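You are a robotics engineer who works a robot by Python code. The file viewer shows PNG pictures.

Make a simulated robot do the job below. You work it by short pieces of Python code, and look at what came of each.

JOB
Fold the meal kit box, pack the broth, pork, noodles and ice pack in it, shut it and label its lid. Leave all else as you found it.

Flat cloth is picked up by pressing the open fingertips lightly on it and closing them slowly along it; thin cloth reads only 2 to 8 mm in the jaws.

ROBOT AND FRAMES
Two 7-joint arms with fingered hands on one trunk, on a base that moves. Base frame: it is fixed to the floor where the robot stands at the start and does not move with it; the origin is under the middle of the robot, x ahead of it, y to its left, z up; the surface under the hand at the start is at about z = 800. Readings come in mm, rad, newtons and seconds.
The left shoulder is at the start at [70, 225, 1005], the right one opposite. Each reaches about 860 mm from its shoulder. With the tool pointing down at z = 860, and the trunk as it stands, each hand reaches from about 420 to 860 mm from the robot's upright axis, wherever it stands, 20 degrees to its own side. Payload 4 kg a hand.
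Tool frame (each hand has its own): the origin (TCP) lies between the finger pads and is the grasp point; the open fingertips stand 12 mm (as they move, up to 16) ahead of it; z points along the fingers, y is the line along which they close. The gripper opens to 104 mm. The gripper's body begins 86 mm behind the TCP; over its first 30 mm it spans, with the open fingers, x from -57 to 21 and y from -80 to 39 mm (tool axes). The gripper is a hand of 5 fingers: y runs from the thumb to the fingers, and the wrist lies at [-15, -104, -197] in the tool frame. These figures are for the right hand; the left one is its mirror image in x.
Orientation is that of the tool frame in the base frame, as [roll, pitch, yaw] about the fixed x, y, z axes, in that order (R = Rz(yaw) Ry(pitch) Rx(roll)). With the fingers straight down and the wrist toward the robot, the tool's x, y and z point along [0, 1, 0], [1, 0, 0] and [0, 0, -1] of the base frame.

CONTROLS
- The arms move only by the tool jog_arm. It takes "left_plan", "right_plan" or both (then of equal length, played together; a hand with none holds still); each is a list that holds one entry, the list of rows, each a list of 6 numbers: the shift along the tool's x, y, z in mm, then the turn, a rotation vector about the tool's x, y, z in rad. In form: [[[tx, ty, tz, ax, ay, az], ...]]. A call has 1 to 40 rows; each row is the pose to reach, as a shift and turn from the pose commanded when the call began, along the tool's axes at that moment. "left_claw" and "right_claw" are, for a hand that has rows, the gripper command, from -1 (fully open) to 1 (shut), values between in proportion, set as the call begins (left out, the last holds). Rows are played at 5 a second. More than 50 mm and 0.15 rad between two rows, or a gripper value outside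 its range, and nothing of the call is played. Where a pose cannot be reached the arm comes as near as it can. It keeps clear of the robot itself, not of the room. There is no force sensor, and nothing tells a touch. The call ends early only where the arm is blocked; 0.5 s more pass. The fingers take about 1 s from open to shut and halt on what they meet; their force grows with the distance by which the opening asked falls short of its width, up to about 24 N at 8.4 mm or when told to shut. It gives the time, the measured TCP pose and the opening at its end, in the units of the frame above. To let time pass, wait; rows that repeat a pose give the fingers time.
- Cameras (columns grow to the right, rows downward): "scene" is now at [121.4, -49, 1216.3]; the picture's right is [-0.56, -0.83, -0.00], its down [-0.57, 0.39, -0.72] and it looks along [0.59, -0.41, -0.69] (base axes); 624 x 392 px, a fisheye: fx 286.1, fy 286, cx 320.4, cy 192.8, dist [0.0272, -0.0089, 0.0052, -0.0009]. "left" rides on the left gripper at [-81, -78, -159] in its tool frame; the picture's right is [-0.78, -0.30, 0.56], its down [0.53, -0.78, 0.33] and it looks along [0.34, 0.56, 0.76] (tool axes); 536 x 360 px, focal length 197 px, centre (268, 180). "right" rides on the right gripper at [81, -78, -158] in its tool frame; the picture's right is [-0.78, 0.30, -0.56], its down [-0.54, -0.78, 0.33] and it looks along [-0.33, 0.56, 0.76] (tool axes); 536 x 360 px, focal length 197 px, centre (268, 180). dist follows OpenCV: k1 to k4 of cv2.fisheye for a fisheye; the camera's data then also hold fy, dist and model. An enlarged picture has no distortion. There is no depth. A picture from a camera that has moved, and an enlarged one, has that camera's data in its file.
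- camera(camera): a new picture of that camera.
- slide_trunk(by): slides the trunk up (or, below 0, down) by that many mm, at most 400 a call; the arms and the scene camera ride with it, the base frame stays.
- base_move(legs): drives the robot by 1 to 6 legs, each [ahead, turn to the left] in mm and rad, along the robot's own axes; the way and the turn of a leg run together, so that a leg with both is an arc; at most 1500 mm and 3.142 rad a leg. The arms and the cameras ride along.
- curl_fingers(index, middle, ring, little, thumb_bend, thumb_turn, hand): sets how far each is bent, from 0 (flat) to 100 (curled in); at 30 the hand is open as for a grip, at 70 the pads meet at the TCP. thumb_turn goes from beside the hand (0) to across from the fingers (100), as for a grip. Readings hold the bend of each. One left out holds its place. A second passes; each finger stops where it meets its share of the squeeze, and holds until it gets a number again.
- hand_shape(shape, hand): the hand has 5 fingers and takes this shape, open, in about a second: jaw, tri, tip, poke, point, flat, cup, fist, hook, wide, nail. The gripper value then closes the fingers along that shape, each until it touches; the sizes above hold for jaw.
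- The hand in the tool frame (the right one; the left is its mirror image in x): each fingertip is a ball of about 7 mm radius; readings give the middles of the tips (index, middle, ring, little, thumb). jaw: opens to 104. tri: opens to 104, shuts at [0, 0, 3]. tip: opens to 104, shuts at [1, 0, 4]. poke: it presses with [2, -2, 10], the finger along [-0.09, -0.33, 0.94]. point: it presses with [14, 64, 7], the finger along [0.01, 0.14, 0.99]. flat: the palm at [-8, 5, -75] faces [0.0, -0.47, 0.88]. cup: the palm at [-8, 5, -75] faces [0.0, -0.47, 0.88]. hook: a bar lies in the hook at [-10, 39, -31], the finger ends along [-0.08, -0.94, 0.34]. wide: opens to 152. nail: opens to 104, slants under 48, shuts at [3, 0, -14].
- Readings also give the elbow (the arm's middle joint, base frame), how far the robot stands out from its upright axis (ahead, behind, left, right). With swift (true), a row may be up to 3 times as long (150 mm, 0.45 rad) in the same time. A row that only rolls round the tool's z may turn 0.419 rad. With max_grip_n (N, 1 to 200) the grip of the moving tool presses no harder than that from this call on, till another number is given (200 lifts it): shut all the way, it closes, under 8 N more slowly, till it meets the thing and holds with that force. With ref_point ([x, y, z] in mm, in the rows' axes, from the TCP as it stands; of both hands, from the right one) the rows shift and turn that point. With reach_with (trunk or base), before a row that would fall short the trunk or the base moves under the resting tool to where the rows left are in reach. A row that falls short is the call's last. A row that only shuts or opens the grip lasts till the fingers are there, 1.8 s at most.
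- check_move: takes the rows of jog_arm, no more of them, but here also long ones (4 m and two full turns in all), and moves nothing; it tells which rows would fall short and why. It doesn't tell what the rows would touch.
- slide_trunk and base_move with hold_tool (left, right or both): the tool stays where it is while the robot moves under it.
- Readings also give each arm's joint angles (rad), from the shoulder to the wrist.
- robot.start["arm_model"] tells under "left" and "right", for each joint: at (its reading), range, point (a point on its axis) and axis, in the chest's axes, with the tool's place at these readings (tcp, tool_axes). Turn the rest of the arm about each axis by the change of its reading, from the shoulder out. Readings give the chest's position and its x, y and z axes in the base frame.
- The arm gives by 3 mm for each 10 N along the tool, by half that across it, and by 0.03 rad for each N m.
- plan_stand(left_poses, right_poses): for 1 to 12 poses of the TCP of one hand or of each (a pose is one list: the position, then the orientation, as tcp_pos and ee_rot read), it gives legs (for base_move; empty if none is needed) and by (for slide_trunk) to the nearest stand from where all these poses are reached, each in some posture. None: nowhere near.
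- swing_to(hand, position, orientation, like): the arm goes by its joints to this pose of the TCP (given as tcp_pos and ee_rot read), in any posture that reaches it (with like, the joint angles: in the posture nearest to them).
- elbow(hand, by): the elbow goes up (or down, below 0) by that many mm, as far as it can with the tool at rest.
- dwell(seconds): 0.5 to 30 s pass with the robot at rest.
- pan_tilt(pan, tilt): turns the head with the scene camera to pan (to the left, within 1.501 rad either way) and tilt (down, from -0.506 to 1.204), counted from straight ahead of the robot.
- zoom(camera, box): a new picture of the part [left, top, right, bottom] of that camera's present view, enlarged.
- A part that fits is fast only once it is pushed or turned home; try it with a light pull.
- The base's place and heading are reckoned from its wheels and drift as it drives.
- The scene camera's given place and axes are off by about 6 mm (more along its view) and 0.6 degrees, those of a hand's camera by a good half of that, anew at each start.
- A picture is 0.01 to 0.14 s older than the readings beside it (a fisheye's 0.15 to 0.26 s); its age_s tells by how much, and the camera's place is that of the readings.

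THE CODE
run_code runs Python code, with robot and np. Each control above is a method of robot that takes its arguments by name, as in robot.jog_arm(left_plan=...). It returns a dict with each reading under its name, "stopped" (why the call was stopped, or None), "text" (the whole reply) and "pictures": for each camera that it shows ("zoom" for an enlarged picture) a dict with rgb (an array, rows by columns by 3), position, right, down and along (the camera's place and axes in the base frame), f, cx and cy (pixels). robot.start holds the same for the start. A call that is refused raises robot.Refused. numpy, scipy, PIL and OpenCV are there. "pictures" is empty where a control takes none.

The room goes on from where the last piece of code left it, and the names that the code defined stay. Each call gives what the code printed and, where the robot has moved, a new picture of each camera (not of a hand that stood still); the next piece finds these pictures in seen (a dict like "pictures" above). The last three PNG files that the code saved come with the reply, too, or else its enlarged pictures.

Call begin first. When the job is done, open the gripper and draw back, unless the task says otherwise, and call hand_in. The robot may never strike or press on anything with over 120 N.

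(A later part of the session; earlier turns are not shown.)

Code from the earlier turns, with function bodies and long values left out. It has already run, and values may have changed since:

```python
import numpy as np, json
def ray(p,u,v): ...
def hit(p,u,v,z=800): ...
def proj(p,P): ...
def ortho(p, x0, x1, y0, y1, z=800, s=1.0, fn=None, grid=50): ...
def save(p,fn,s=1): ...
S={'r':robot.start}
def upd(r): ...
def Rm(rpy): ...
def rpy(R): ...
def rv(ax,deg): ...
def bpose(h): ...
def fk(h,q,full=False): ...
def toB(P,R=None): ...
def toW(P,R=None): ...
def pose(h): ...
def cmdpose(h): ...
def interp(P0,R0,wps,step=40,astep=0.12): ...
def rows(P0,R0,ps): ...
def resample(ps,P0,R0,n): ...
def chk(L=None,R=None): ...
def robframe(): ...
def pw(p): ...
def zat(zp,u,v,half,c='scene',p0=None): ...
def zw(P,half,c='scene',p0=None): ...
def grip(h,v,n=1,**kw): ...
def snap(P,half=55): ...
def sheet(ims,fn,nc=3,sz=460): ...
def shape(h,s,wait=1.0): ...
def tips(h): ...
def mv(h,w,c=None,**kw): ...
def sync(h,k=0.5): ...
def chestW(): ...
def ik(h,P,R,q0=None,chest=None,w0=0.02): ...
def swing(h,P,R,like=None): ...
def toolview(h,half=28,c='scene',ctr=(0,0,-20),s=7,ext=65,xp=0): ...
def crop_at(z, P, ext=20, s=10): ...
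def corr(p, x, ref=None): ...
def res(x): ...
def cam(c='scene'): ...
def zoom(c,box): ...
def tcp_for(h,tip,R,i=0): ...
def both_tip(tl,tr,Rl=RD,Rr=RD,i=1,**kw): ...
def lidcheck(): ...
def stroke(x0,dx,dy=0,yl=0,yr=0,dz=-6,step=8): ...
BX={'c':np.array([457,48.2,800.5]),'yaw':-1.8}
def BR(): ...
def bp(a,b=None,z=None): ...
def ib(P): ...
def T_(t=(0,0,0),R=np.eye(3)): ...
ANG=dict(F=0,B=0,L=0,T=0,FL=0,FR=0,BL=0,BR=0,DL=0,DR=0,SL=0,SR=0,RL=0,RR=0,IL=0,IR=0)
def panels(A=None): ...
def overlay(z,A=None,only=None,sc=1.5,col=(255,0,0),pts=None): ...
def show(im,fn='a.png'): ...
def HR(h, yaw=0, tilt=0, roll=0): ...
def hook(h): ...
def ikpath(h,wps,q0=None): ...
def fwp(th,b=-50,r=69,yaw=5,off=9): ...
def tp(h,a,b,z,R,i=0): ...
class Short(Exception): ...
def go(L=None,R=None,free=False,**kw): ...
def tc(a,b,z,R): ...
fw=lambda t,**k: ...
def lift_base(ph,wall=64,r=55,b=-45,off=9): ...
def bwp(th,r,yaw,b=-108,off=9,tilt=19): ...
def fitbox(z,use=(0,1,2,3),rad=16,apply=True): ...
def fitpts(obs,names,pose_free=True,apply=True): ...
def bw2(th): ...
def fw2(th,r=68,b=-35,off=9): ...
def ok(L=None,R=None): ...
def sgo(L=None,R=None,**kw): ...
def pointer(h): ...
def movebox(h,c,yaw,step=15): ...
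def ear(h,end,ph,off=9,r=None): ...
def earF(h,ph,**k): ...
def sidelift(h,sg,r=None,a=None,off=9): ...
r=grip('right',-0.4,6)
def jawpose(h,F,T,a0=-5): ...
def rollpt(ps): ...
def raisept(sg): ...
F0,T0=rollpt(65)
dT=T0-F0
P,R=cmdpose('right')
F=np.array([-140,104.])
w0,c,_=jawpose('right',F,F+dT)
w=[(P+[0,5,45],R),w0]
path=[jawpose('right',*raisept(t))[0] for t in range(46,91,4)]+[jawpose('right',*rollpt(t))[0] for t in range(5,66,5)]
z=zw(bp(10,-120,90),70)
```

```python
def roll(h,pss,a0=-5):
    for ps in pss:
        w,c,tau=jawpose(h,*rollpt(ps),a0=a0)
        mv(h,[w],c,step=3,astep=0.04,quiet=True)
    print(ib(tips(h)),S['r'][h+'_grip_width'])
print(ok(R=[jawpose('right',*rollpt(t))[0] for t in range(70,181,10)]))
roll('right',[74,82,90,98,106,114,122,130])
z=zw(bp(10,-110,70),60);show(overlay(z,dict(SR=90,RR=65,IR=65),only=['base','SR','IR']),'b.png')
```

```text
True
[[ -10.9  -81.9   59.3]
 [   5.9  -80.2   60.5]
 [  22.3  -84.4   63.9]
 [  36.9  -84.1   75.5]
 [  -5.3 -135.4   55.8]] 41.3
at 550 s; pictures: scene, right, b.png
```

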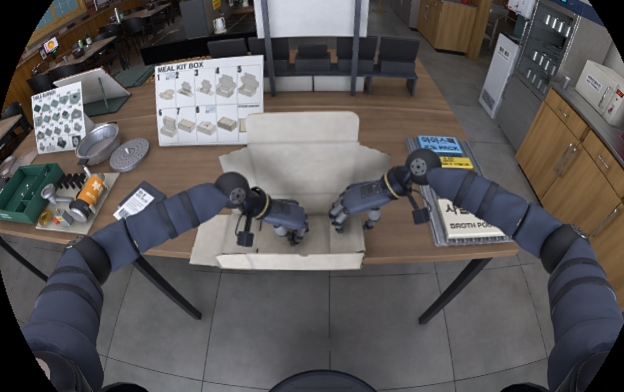

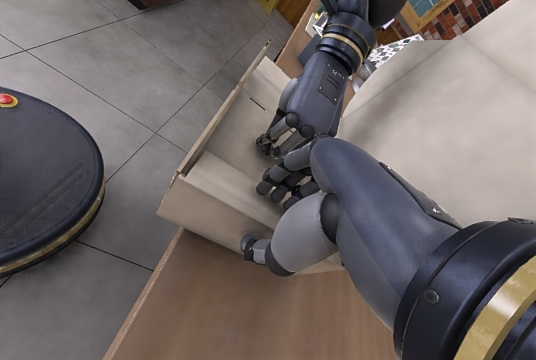

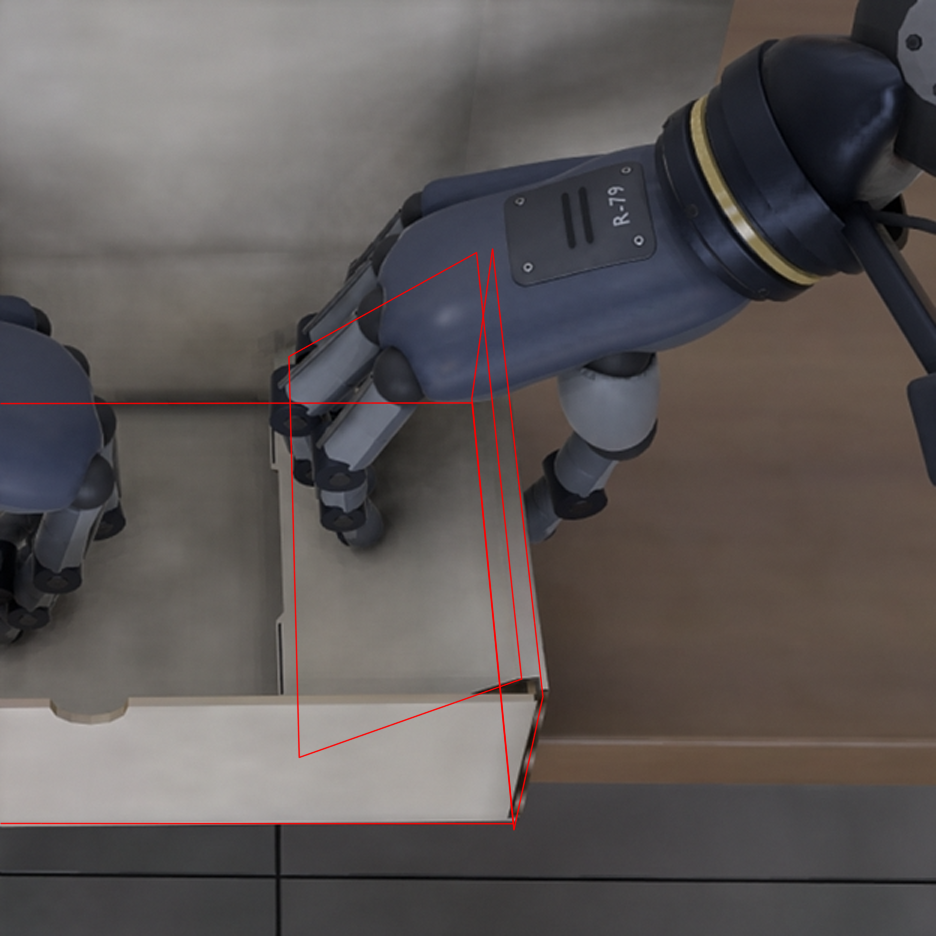

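```python
roll('right',[138,146,154,162,170,180])
r=grip('right',1,5);print(r['right_grip_width'],ib(tips('right')))
z=zw(bp(10,-110,50),45);show(overlay(z,dict(SR=90,RR=90,IR=90),only=['base']),'a.png')
pl=cam('left');zl=zw(bp(0,-120,20),70,'left',pl);show(overlay(zl,dict(SR=90,RR=90,IR=90),only=['base']),'b.png')
```

```text
right at [408.4 -77.5 850.9] err [-0.3  0.8  5.1] ang 0.3 w 21.4 q [1.1, 0.62, -1.35, 1.54, -1.52, 1.06, 2.34]
right at [408.6 -79.5 851.7] err [-0.1  2.5  8.2] ang 0.5 w 19.7 q [1.07, 0.65, -1.32, 1.54, -1.48, 1.03, 2.27]
[[ -11.5 -105.9   47. ]
 [   7.2 -105.    49.2]
 [  22.2 -105.6   51.4]
 [  38.  -107.8   63.8]
 [  -5.  -135.5   49.9]] 19.7
18.9 [[ -11.6 -106.5   47.3]
 [   7.4 -104.9   49.2]
 [  22.5 -106.3   52.8]
 [  38.3 -107.7   63.8]
 [  -4.8 -135.8   49.5]]
at 557 s; pictures: scene, right, a.png, b.png
```

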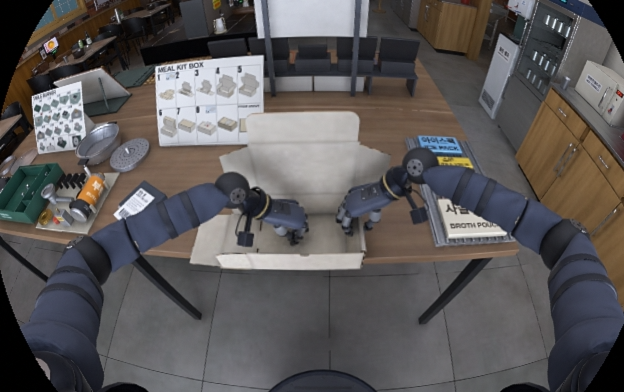

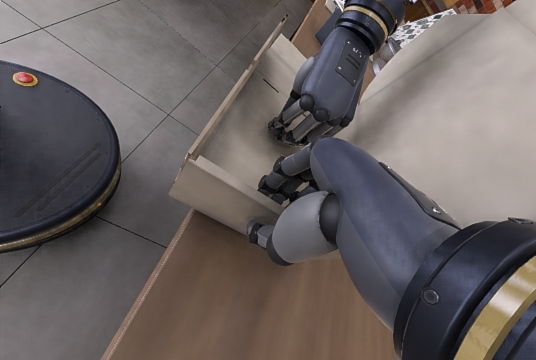

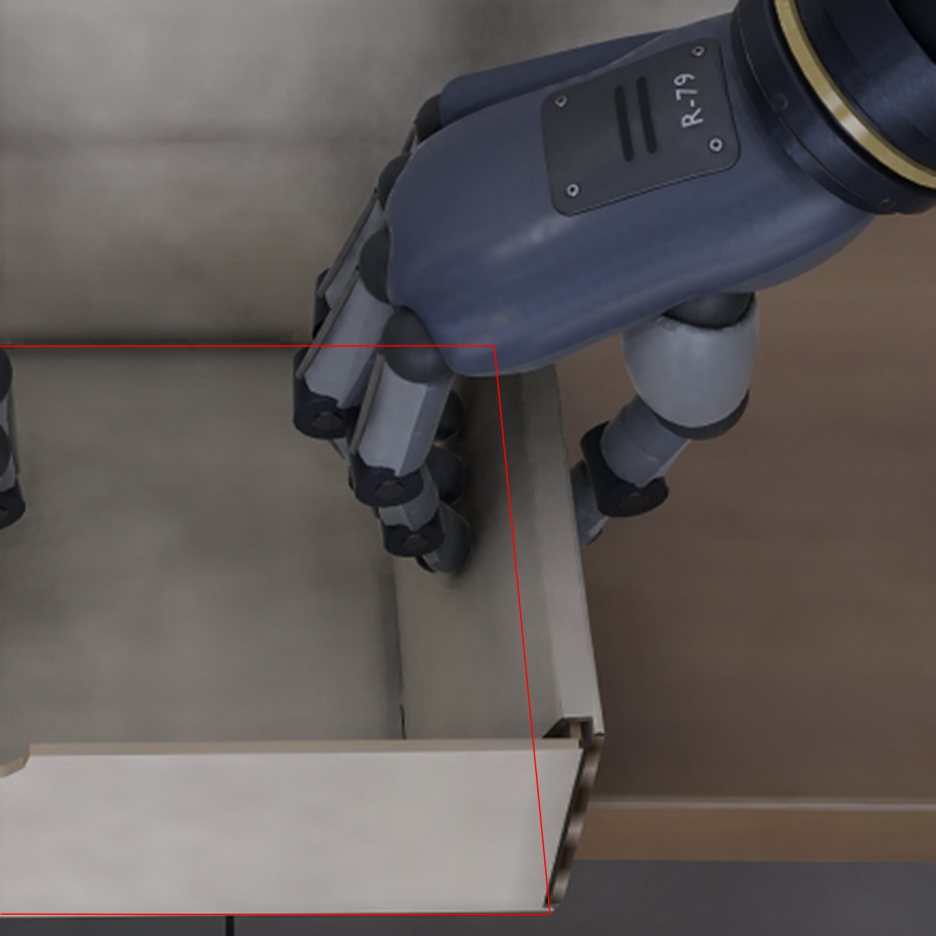

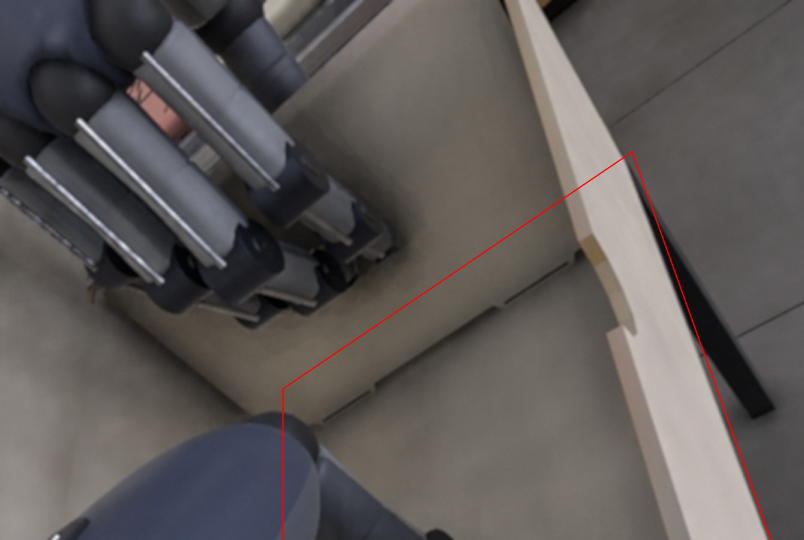

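```python
P,R=cmdpose('right')
go(R=(P+[0,0,9],R),step=2)
print(ib(tips('right')))
go(R=(P+[0,0,12],R),step=1.5)
print(ib(tips('right')))
pl=cam('left');zl=zw(bp(0,-120,20),70,'left',pl);show(overlay(zl,dict(SR=90,RR=90,IR=90),only=['base']),'b.png')
```

```text
right at [409.  -79.1 851.4] err [ 0.3  3.  -1.1] ang 0.2 w 18.8 q [1.08, 0.65, -1.32, 1.54, -1.48, 1.04, 2.28]
[[ -11.4 -105.5   46.9]
 [   7.6 -104.6   48.8]
 [  22.7 -106.1   52.3]
 [  38.5 -107.4   63.2]
 [  -4.9 -134.2   48.2]]
right at [408.5 -79.9 853. ] err [-0.1  2.2 -2.5] ang 0.4 w 17.8 q [1.08, 0.65, -1.32, 1.55, -1.48, 1.04, 2.28]
[[  -9.7 -106.5   49.1]
 [   5.  -106.    49.6]
 [  22.2 -106.9   53.7]
 [  37.8 -109.2   63.8]
 [  -5.3 -135.1   49.8]]
at 559 s; pictures: scene, b.png
```

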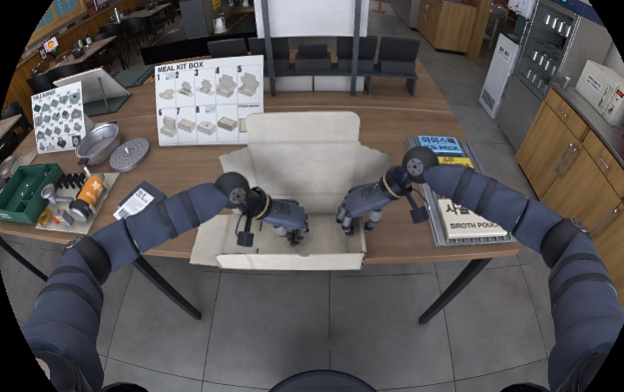

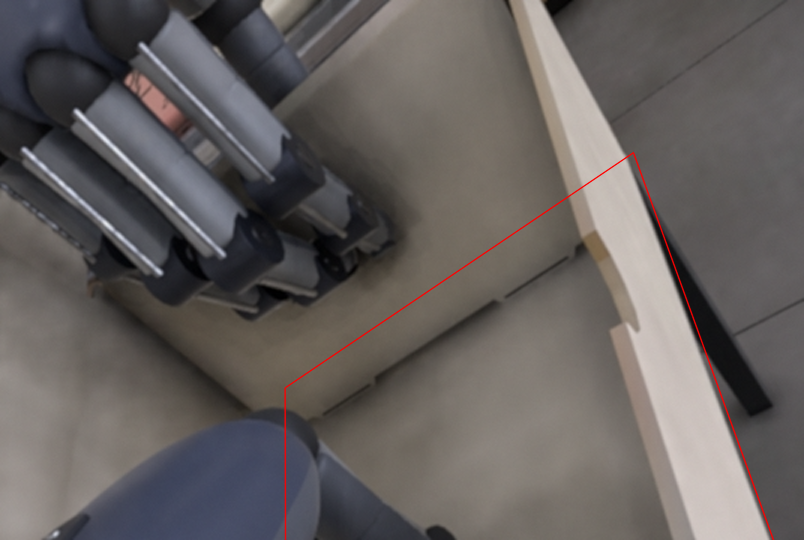

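```python
def jp(h,Fx,zz,Tx=-8,a0=-5,**k):
    w,c,tau=jawpose(h,[Fx,zz],[Tx,zz],a0);return mv(h,[w],c,step=k.get('step',3),quiet=True)
jp('right',36,48);print(ib(tips('right'))[[1,4]])
jp('right',40,25);print(ib(tips('right'))[[1,4]],S['r']['right_grip_width'])
for Fx in (30,22,14):
    jp('right',Fx,25,step=1.5);print(ib(tips('right'))[[1,4]],S['r']['right_grip_width'])
r=grip('right',1,5);print(r['right_grip_width'],ib(tips('right')))
pl=cam('left');zl=zw(bp(0,-120,20),70,'left',pl);show(overlay(zl,dict(SR=90,RR=90,IR=90),only=['base']),'b.png')
```

```text
[[   5.8  -89.8   46.8]
 [  -5.  -138.1   47.5]]
[[   7.4  -91.7   24. ]
 [  -2.9 -136.6   25. ]] 29.9
[[   7.5  -96.9   23.2]
 [  -4.1 -135.8   24.2]] 24.8
[[   6.9 -103.7   23.5]
 [  -4.8 -135.5   24.5]] 20.3
[[   5.8 -113.4   24.7]
 [  -5.1 -134.6   25.7]] 14.9
8.7 [[ -11.8 -115.8   23.1]
 [   5.5 -116.1   23.7]
 [  22.  -114.7   27.5]
 [  37.1 -114.8   39.1]
 [  -5.1 -133.9   24.7]]
at 567 s; pictures: scene, right, b.png
```

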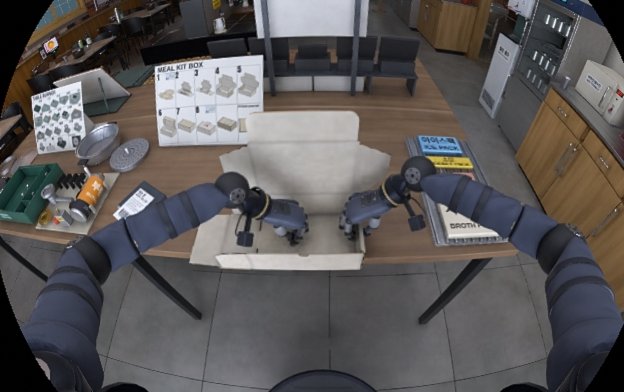

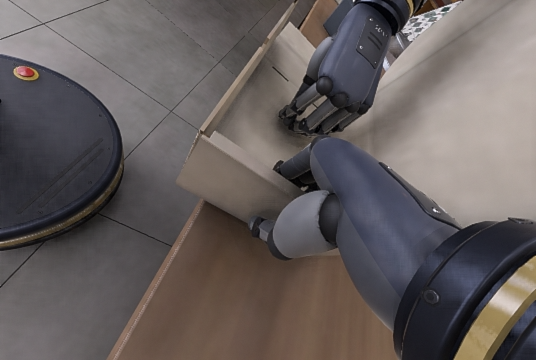

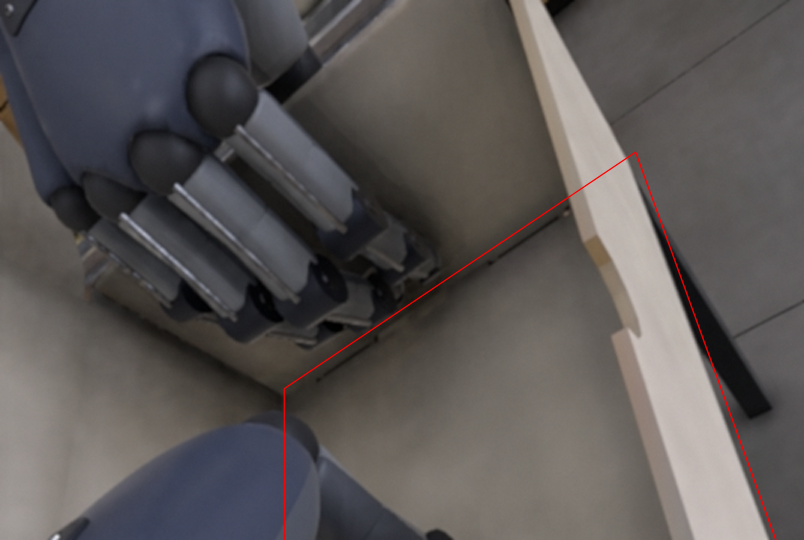

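```python
P,R=cmdpose('right')
go(R=(P+[0,0,-3],R),step=1.5);go(R=(P,R),step=3)
r=grip('right',0.2,5)
go(R=(P+[0,0,100],R),step=15,free=True)
go(R=(P+[-30,-120,130],HR('right',70,10)),free=True)
z=zw(bp(0,-100,40),45);ANG.update(SR=90,RR=90,IR=90);show(overlay(z,only=['base']),'a.png')
pl=cam('left');zl=zw(bp(0,-120,20),70,'left',pl);show(overlay(zl,only=['base']),'b.png')
```

```text
right at [408.3 -83.  826.4] err [-0.4 -0.7  0.9] ang 0.3 w 8.7 q [1.04, 0.64, -1.33, 1.5, -1.49, 1.01, 2.24]
right at [408.2 -83.3 826.9] err [-0.5 -0.9 -1.6] ang 0.3 w 8.6 q [1.04, 0.64, -1.33, 1.51, -1.48, 1.01, 2.24]
right at [409.5 -83.5 929.3] err [ 0.8 -1.2  0.8] ang 0.3 w 41.5 q [1.19, 0.68, -1.27, 1.63, -1.43, 1.15, 2.39]
right at [ 377.8 -203.5  959.9] err [-0.8 -1.2  1.4] ang 0.1 w 41.5 q [1.02, 1.17, -1.12, 1.91, -1.29, 0.9, 2.44]
at 574 s; pictures: scene, right, a.png, b.png
```

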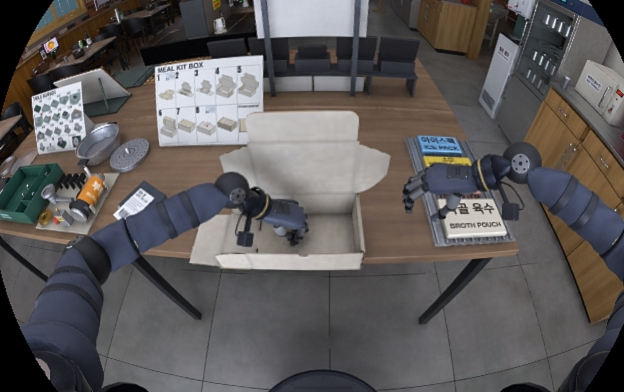

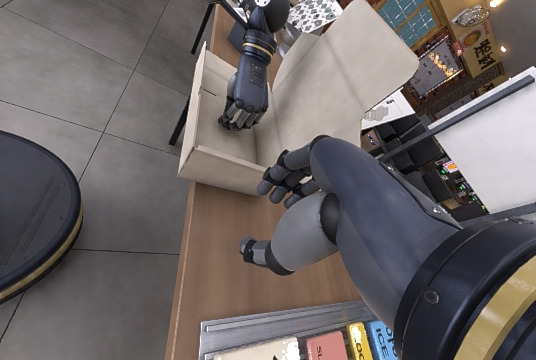

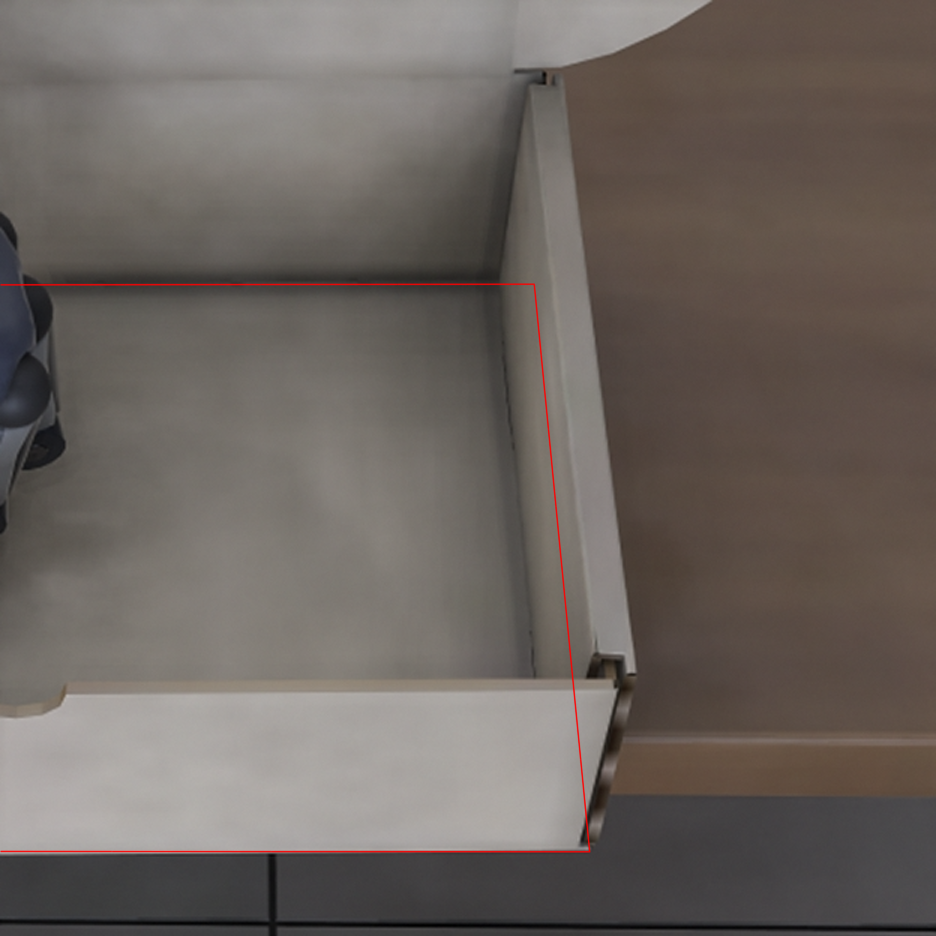

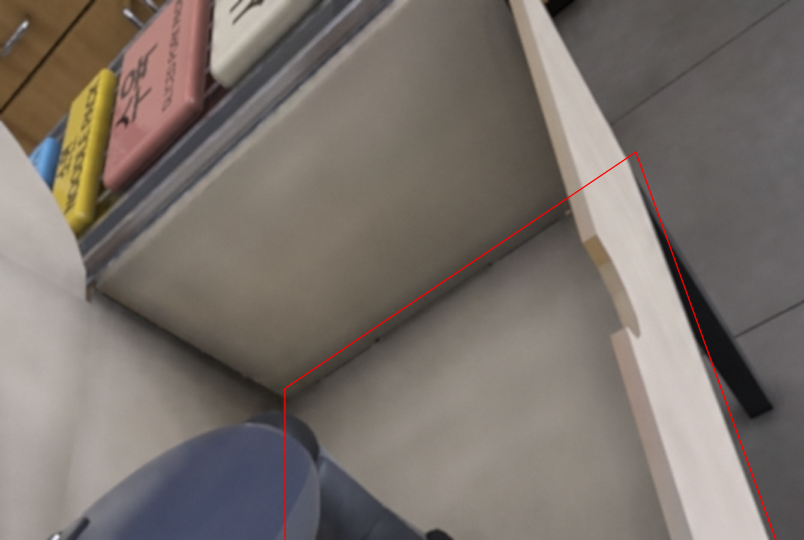

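```python
sgo(R=([400,-380,1060],HR('right',40,5)),free=True)
q,e,a,_=ik('right',[400,-380,1060],HR('right',40,5),[1.1,1.3,-1.0,1.9,1.5,-1.0,-0.2]);print(q.round(2).tolist(),e)
swing('right',[400,-380,1060],HR('right',40,5),q)
P,R=cmdpose('left');go(L=(P+[0,0,22],R),step=8)
R=HR('left',-88,18)
w=[tc(5,0,30,R),tc(5,-85,30,R)]
sgo(L=w,free=True,step=20);print(ib(tips('left')))
sgo(L=tc(5,-215,30,R),step=10)
BX['c'][1]-=108
z=zw(bp(0,40,60),120);show(overlay(z),'a.png')
```

```text
right at [ 400.8 -379.4 1058.3] err [ 0.8  0.6 -1.7] ang 0.2 w 41.5 q [1.16, 1.45, -0.99, 1.79, -1.31, 1.07, 2.73]
[1.12, 1.44, -0.93, 1.79, 1.83, -1.09, -0.42] 0.007925647094679092
right [ 398.8 -380.9 1058.2] [1.24, 1.45, -1.06, 1.79, 1.84, -1.08, -0.41] elbow [  22.5 -551.  1185.4]
left at [401.9  78.5 825.9] err [-0.5  0.7  0.4] ang 0.4 w 0.0 q [0.99, 0.67, -1.29, 1.64, 1.44, -0.94, -0.57]
left at [419.9 -41.5 831.3] err [1.3 0.3 0.8] ang 0.4 w 0.0 q [0.91, 0.42, -1.19, 1.39, 1.72, -0.83, -0.98]
[[  0.3 -81.7  29.1]
 [ 16.9 -86.7  27.5]
 [ 34.3 -87.2  31.8]
 [ 49.1 -83.9  43.9]
 [  7.1 -91.9  36.2]]
left at [ 419.3 -172.1  828.5] err [ 0.5 -0.3 -2. ] ang 0.4 w 0.0 q [0.97, 0.09, -1.26, 1.14, 1.6, -0.76, -0.87]
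at 588 s; pictures: scene, right, left, a.png
```

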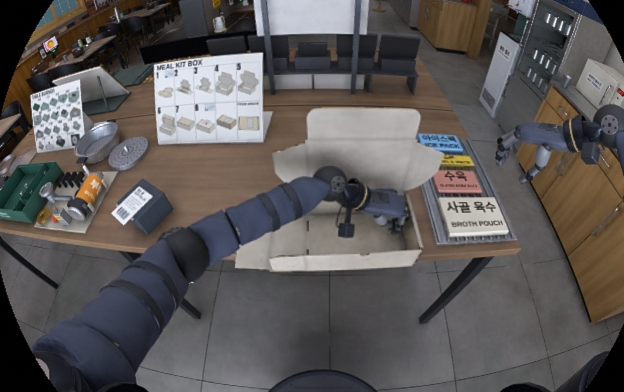

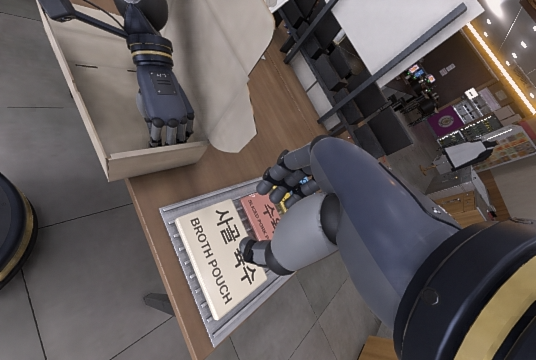

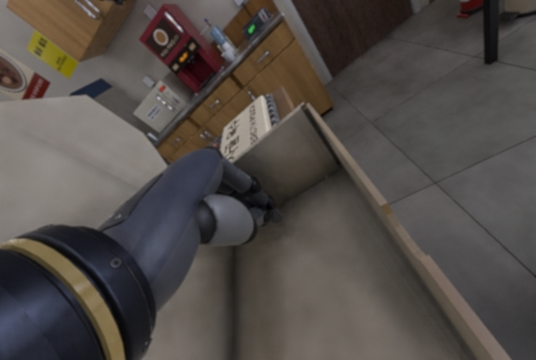

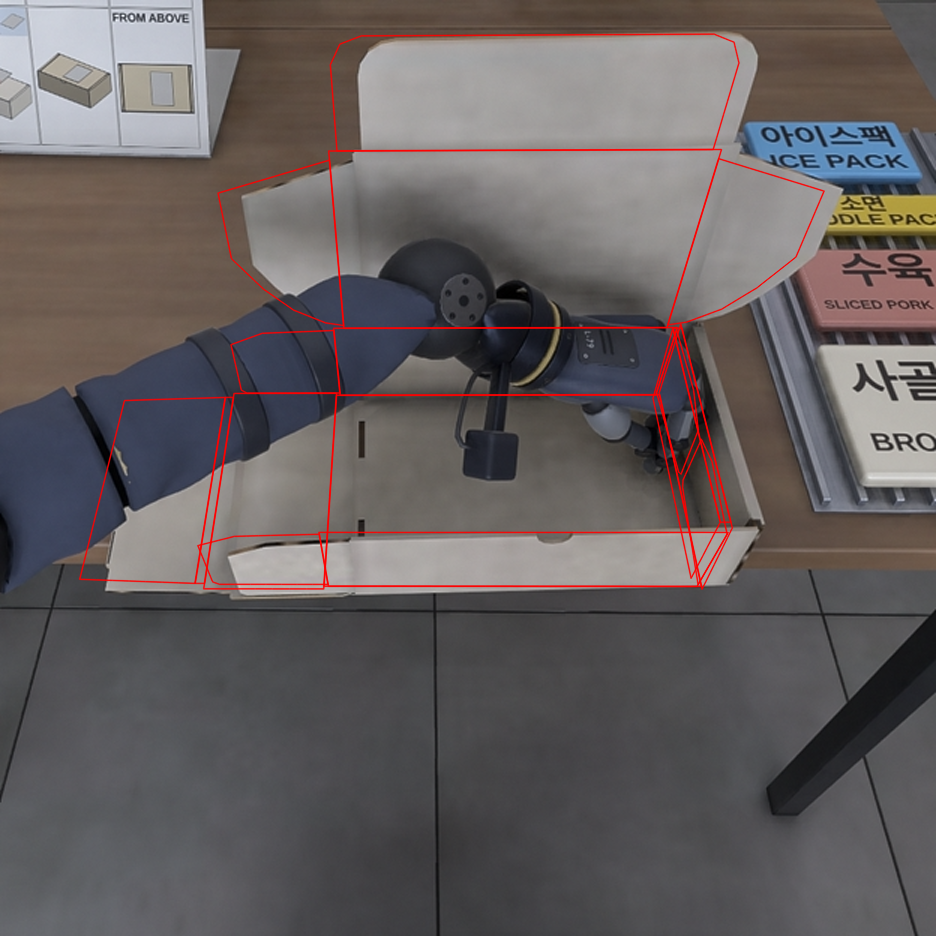

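```python
P,R=cmdpose('left')
sgo(L=[(P+[-5,30,0],R),(P+[-15,40,110],R),([340,200,960],HR('left',-50,10))],free=True)
pointer('left')
r=grip('right',1,6);print(r['right_fingertips'])
z0=z;z=zw(bp(0,40,60),120)
BX['c'][1]=-81;BX['yaw']=1.3;fitbox(z,use=(0,1));show(overlay(z),'a.png')
```

```text
left at [337.  199.5 960.1] err [-3.  -0.5  0.1] ang 0.3 w 0.0 q [0.96, 1.33, -1.12, 2.25, 1.35, -0.72, 0.03]
[[-11.2, 96.0, -25.3], [9.2, -6.9, -56.8], [24.3, -10.1, -63.7], [37.0, -9.4, -66.9], [-16.7, 31.2, -27.0]] [1.0, 100.0, 100.0, 100.0, 99.0, 88.0]
[[10.0, -3.2, 1.2], [-11.9, 0.3, 1.9], [-27.6, 4.1, -0.4], [-42.3, 5.7, -11.7], [-0.1, 8.9, -3.1]]
slot 1 not found [[20, 52], [21, 12]]
at 603 s; pictures: scene, right, left, a.png
```

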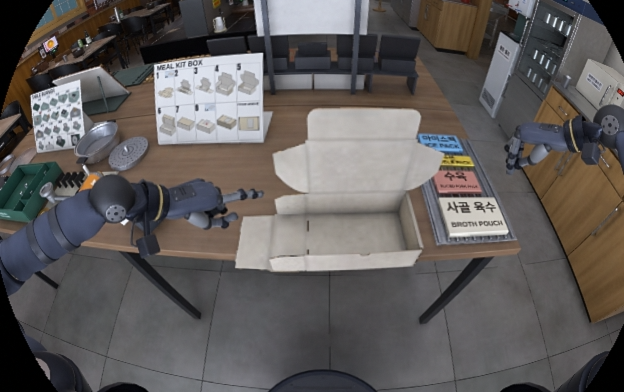

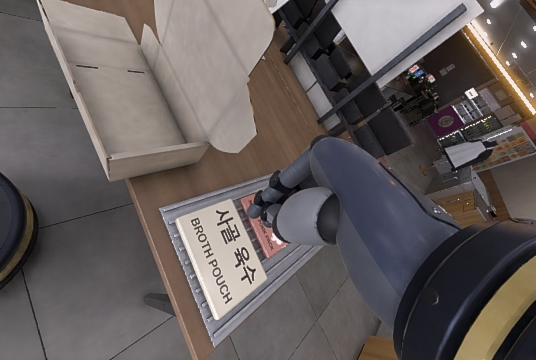

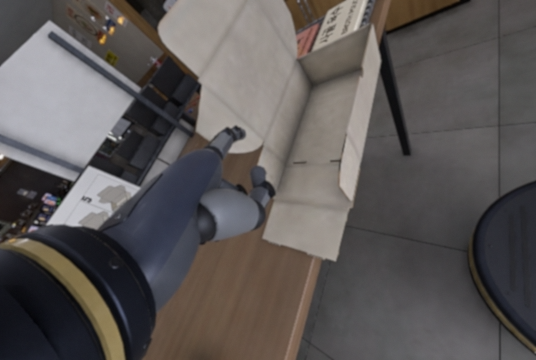

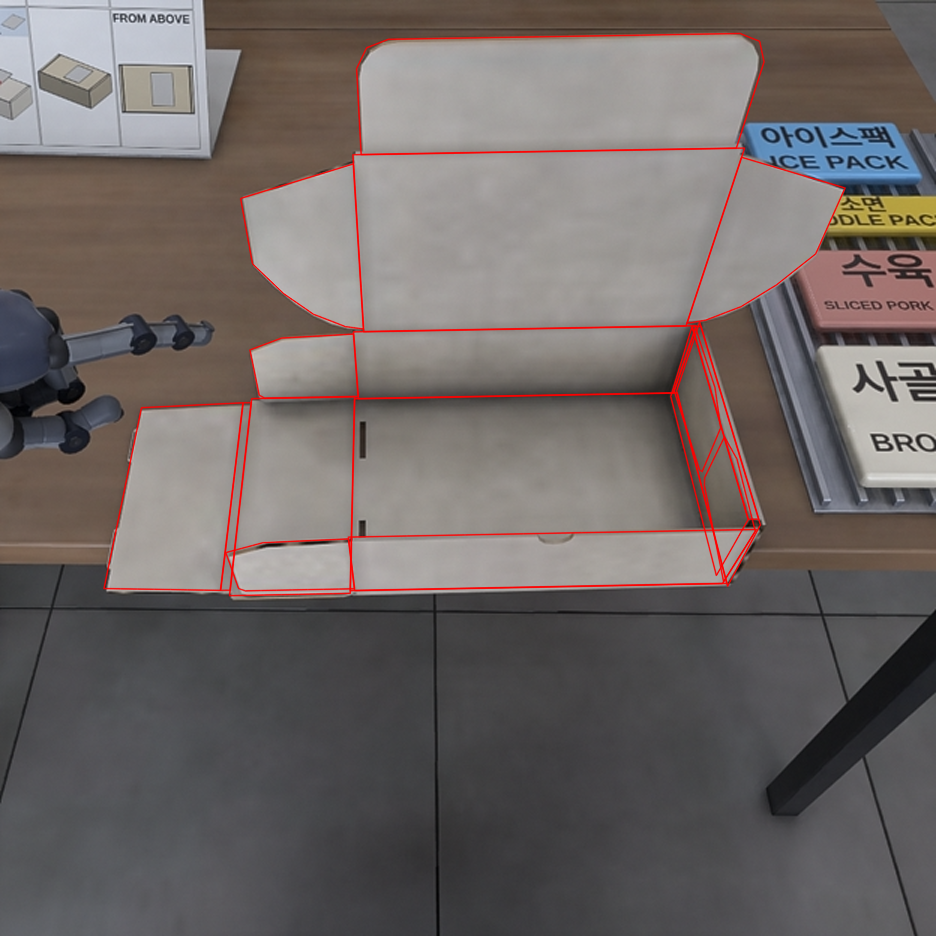

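```python
BX['c'][0]=412.5
grip('right',-0.5,6);r=grip('right',0.96,8);print(r['right_fingertips'])
RR1=HR('right',8,0)
sgo(R=[tc(-20,-60,200,HR('right',25,0)),tc(10,52,130,RR1),tc(28,52,26,RR1)],free=True)
go(R=tc(28,52,3,RR1),step=6)
R=HR('left',-45,0)
sgo(L=[tp('left',-120,225,110,R),tp('left',-115,205,45,R),ear('left','F',0,off=22)],free=True,step=25)
sgo(L=[ear('left','F',ph) for ph in range(0,61,5)],step=14)
pr=cam('right');show(overlay(pr,dict(FL=58),sc=2,only=['base','FL','BL','SL']),'a.png')
```

```text
[[5.5, 8.6, 4.3], [-11.3, 8.3, 4.2], [-27.7, 9.0, -0.2], [-42.7, 11.7, -12.2], [-0.5, -8.8, 3.2]]
right at [440.1 -30.  828.1] err [ 0.8 -1.6  1.6] ang 0.1 w 2.5 q [1.05, 0.46, -1.45, 1.75, 0.49, -1.28, 1.22]
right at [438.8 -26.9 814.8] err [-0.5  1.5 11.3] ang 0.5 w 2.3 q [1.04, 0.45, -1.48, 1.72, 0.46, -1.24, 1.23]
left at [240.2 182.4 817.5] err [-0.5  0.1  0.7] ang 0.3 w 49.8 q [0.74, 1.17, -1.34, 2.34, 0.72, -0.96, 0.52]
left at [345.8 170.1 809.8] err [ 2.   0.5 -1.1] ang 0.2 w 56.1 q [0.89, 1.06, -1.39, 1.9, 1.44, -0.59, -0.46]
at 623 s; pictures: scene, right, left, a.png
```

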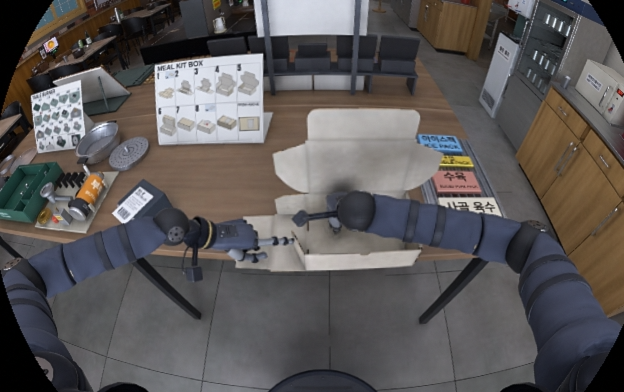

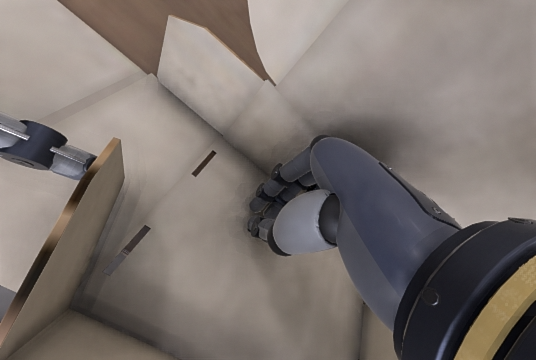

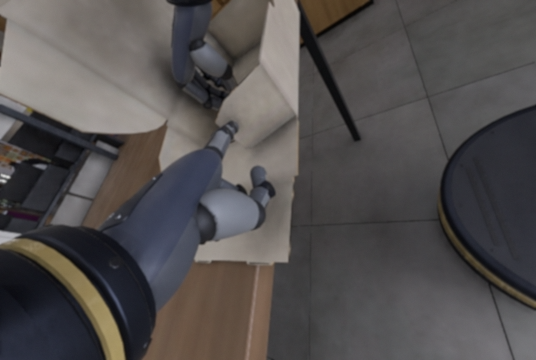

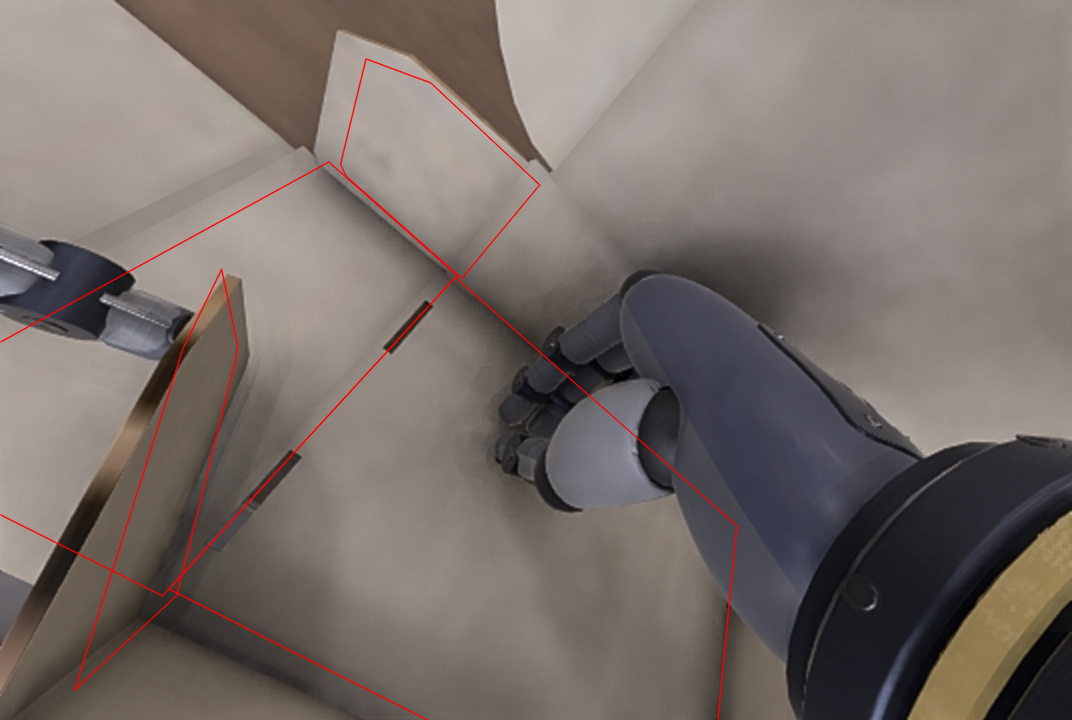

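```python
sgo(L=[ear('left','F',ph) for ph in range(66,127,4)],step=14)
go(L=[ear('left','F',ph) for ph in range(120,59,-10)],step=14)
z=zw(bp(0,130,40),60);show(overlay(z,dict(FL=86),only=['base','FL','BL','SL']),'a.png')
w=[tp('left',-20,225,60,HR('left',-70,8)),tp('left',100,222,45,HR('left',-70,4)),tp('left',102,202,35,HR('left',-80,-4)),ear('left','B',0,off=14)]
sgo(L=w,free=True,step=25)
sgo(L=[ear('left','B',ph) for ph in range(0,51,5)],step=14)
z=zw(bp(0,130,40),60);show(overlay(z,dict(FL=86,BL=48),only=['base','FL','BL','SL']),'b.png')
```

```text
left at [388.3 113.9 802.2] err [ 1.7  0.6 -0.5] ang 0.3 w 54.6 q [0.96, 0.78, -1.34, 1.57, 1.82, -0.84, -1.05]
left at [337.3 171.1 805.9] err [ 1.3  1.1 -0.9] ang 0.3 w 51.1 q [0.89, 1.08, -1.41, 1.93, 1.42, -0.56, -0.44]
left at [503.4 211.  816.8] err [ 0.1 -0.1 -1.6] ang 0.5 w 51.8 q [1.19, 0.61, -1.4, 1.06, 1.79, -1.12, -1.15]
left at [448.7 187.  811.4] err [0.3 0.3 0.1] ang 0.4 w 54.2 q [1.04, 0.79, -1.34, 1.35, 1.89, -0.95, -1.14]
at 635 s; pictures: scene, left, a.png, b.png
```

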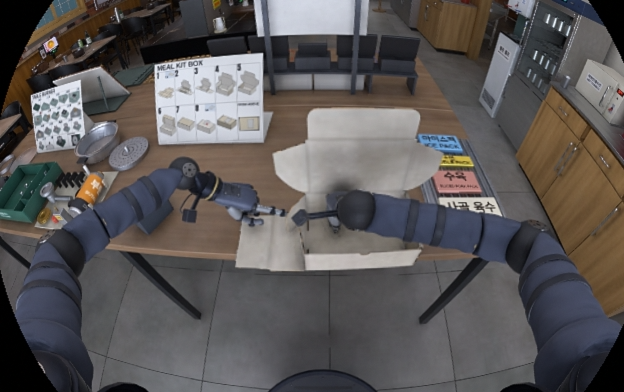

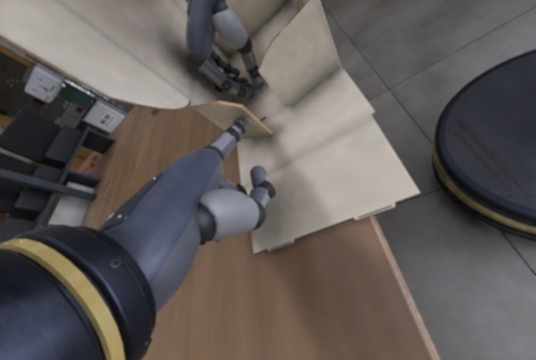

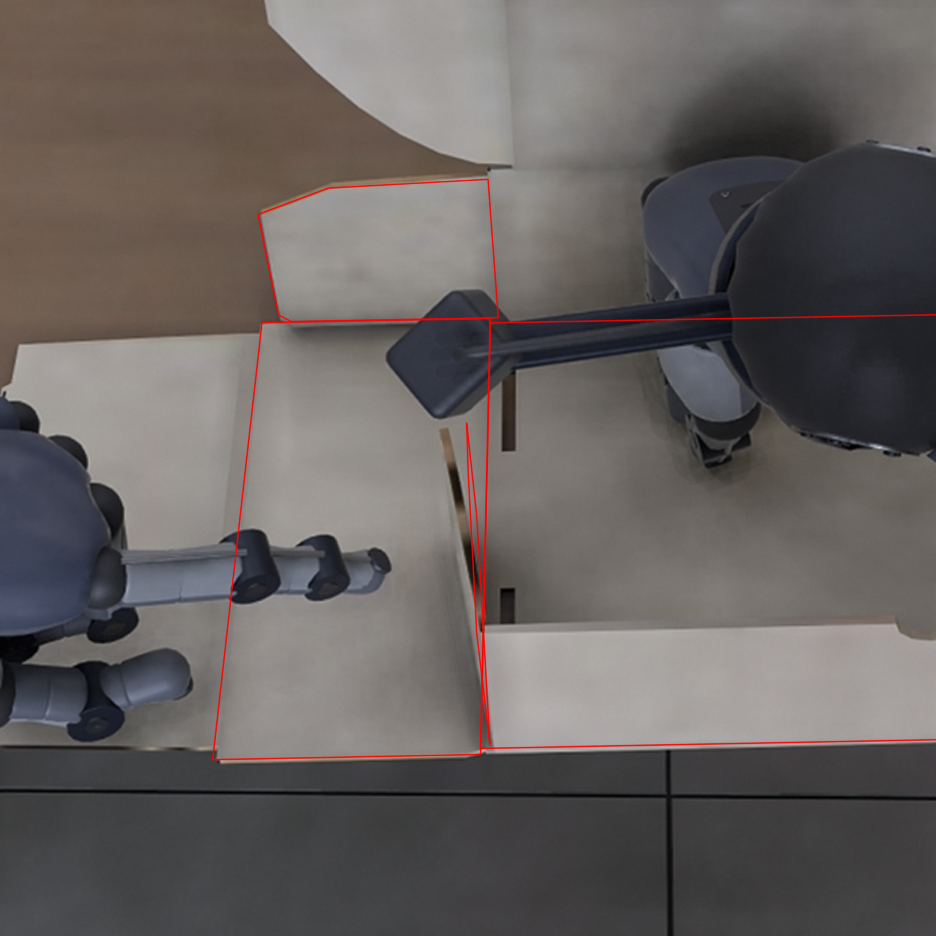

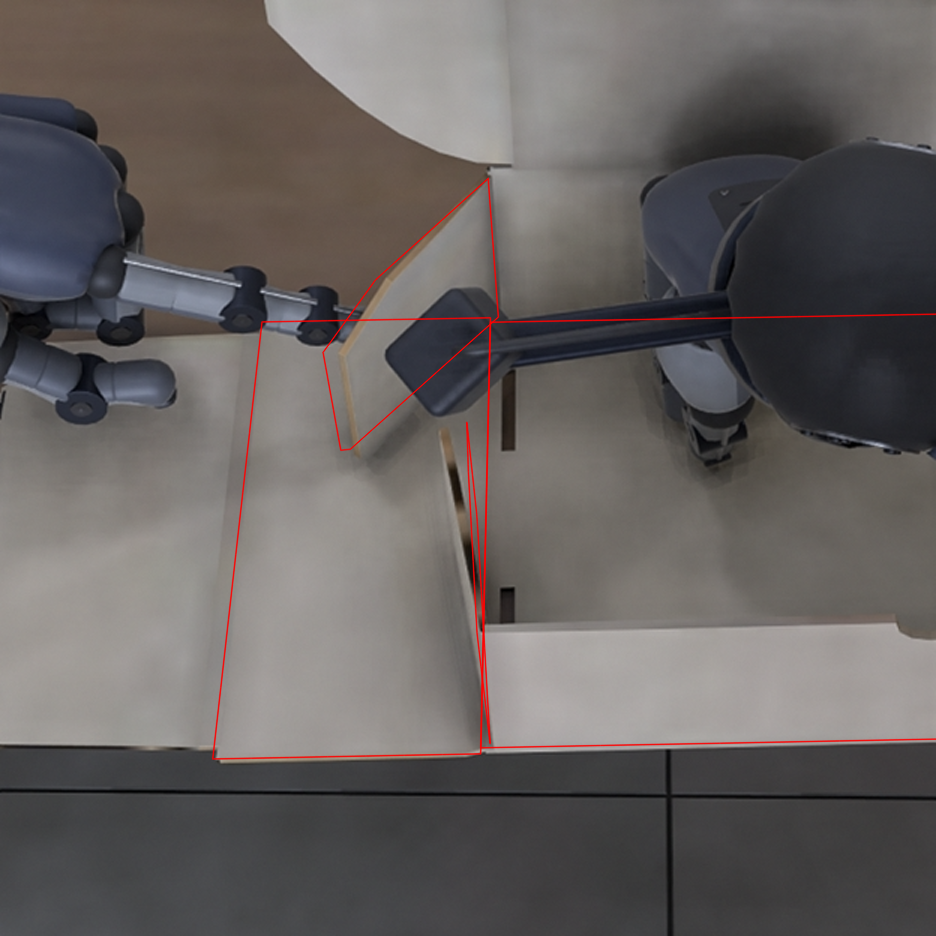

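```python
sgo(L=[ear('left','B',ph) for ph in range(55,131,5)],step=14)
go(L=[ear('left','B',ph) for ph in range(120,59,-10)],step=14)
sgo(L=[tp('left',0,190,50,HR('left',-72,8)),ear('left','F',65)],free=True,step=20)
sgo(L=[ear('left','F',ph) for ph in range(72,133,5)],step=14)
go(L=[ear('left','F',ph) for ph in range(120,59,-10)],step=14)
z=zw(bp(0,130,40),60);ANG.update(FL=87,BL=87);show(overlay(z,only=['base','FL','BL','SL']),'b.png')
```

```text
left at [420.7 107.5 806.7] err [ 0.6  0.6 -0.5] ang 0.4 w 44.6 q [1.01, 0.77, -1.41, 1.56, 1.72, -0.69, -0.79]
left at [441.5 169.6 821. ] err [ 1.2 -0.2  1.3] ang 0.3 w 50.3 q [1.04, 0.8, -1.34, 1.41, 1.91, -0.91, -1.1]
left at [351.6 167.2 813.8] err [0.4 0.7 1.8] ang 0.4 w 50.3 q [0.96, 1.06, -1.45, 1.88, 1.54, -0.56, -0.55]
left at [385.5 105.3 811.2] err [ 0.7  1.4 -0.4] ang 0.3 w 53.1 q [1.0, 0.78, -1.38, 1.6, 1.82, -0.83, -1.01]
left at [345.8 174.  807.8] err [ 1.2  1.8 -0.3] ang 0.4 w 49.7 q [0.95, 1.07, -1.46, 1.9, 1.48, -0.56, -0.49]
at 649 s; pictures: scene, left, b.png
```

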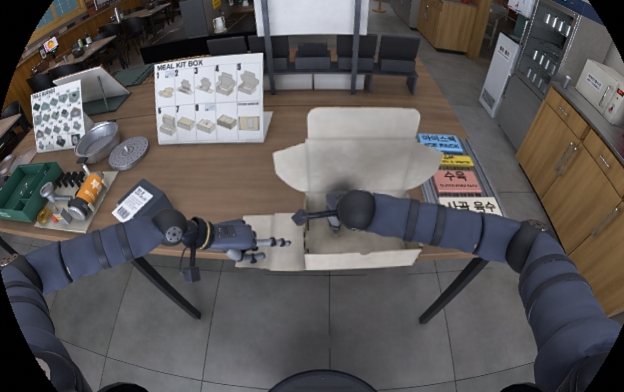

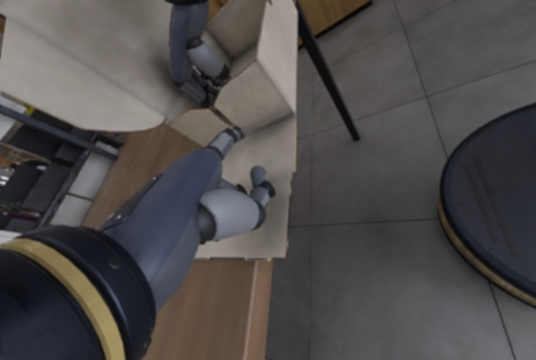

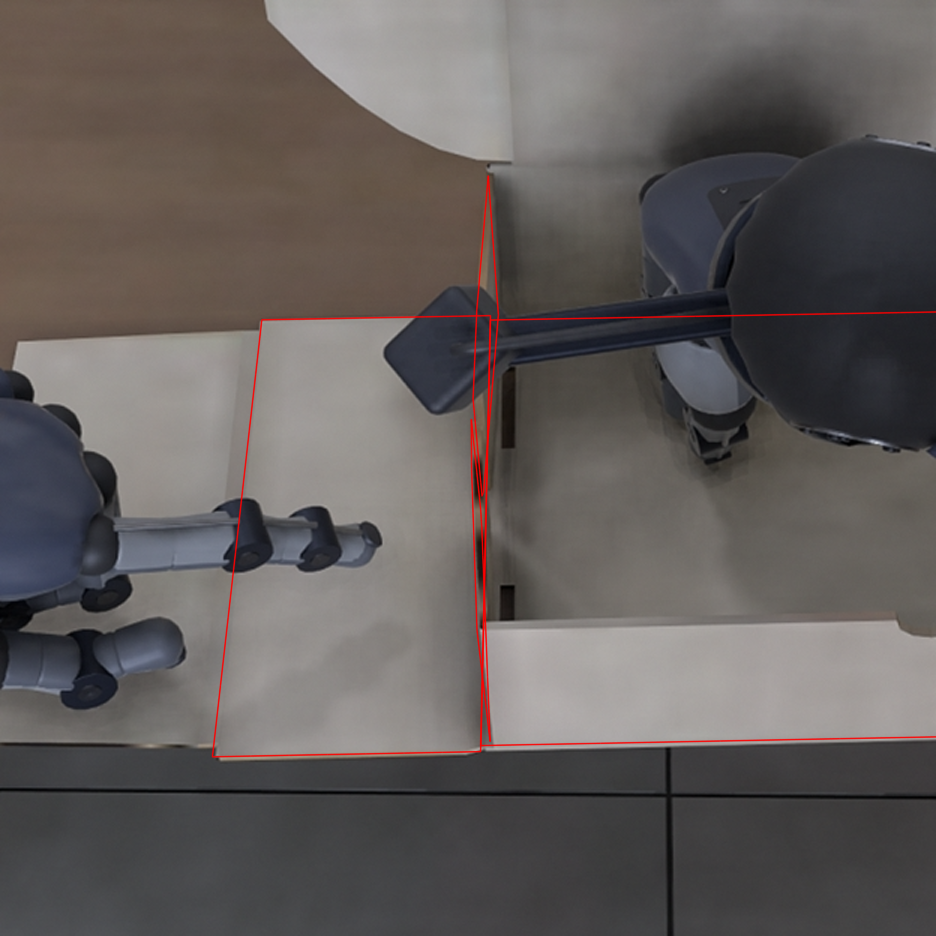

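```python
sgo(L=[tp('left',-70,220,65,HR('left',-50,12)),tp('left',-128,232,55,HR('left',-25,22))],free=True,step=25)
P,R=cmdpose('right');go(R=(P+[0,0,23],R),step=8)
RR2=HR('right',80,0)
sgo(R=[tc(5,20,30,HR('right',25,0)),tc(-15,-32,26,RR2)],free=True)
go(R=tc(-15,-32,3,RR2),step=6)
z=zw(bp(0,130,40),70);fitbox(z,use=(0,1));show(overlay(z),'a.png')
w=[sidelift('left',-3,a=-114),sidelift('left',-3)]
path=[sidelift('left',t) for t in range(0,86,5)]
print(ok(L=w+path))
sgo(L=w[0],free=True,step=20);go(L=w[1],free=True,step=10);print(ib(tips('left')[0]))
go(L=path[:13],step=14)
z=zw(bp(0,130,60),70);show(overlay(z,dict(SL=60)),'b.png')
```

```text
left at [210.4 193.8 796.5] err [-0.3  2.3 -0.6] ang 0.2 w 50.0 q [-0.36, 1.2, -0.77, 2.37, -0.72, -0.66, 1.46]
right at [438.7 -27.5 826.4] err [-0.6  0.9 -0.1] ang 0.2 w 1.1 q [1.05, 0.45, -1.46, 1.74, 0.49, -1.27, 1.22]
right at [ 398.2 -113.9  826.4] err [ 0.  -0.6 -0.1] ang 0.3 w 2.7 q [1.22, 0.78, -1.61, 1.65, 1.72, -0.78, -0.74]
right at [ 399.8 -113.   815.1] err [ 1.6  0.3 11.6] ang 0.2 w 3.9 q [1.19, 0.76, -1.6, 1.62, 1.72, -0.76, -0.76]
slot 1 not found [[14, 60], [21, 52], [4, 3], [1, 1], [4, 6]]
True
left at [225.7 178.9 718.9] err [-1.8 -0.5 -0.9] ang 0.2 w 50.0 q [-0.42, 0.87, -0.72, 2.06, -1.11, -0.55, 1.66]
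left at [271.5 180.2 719.1] err [ 1.1 -0.2 -0.7] ang 0.2 w 50.0 q [-0.28, 0.86, -0.74, 2.01, -0.93, -0.51, 1.55]
[-69.7 227.7 -15. ]
left at [323.9 160.1 812.8] err [-0.3 -0.6  2.8] ang 0.3 w 49.3 q [0.51, 1.18, -1.26, 2.1, -0.17, -0.24, 1.13]
at 662 s; pictures: scene, right, left, a.png, b.png
```

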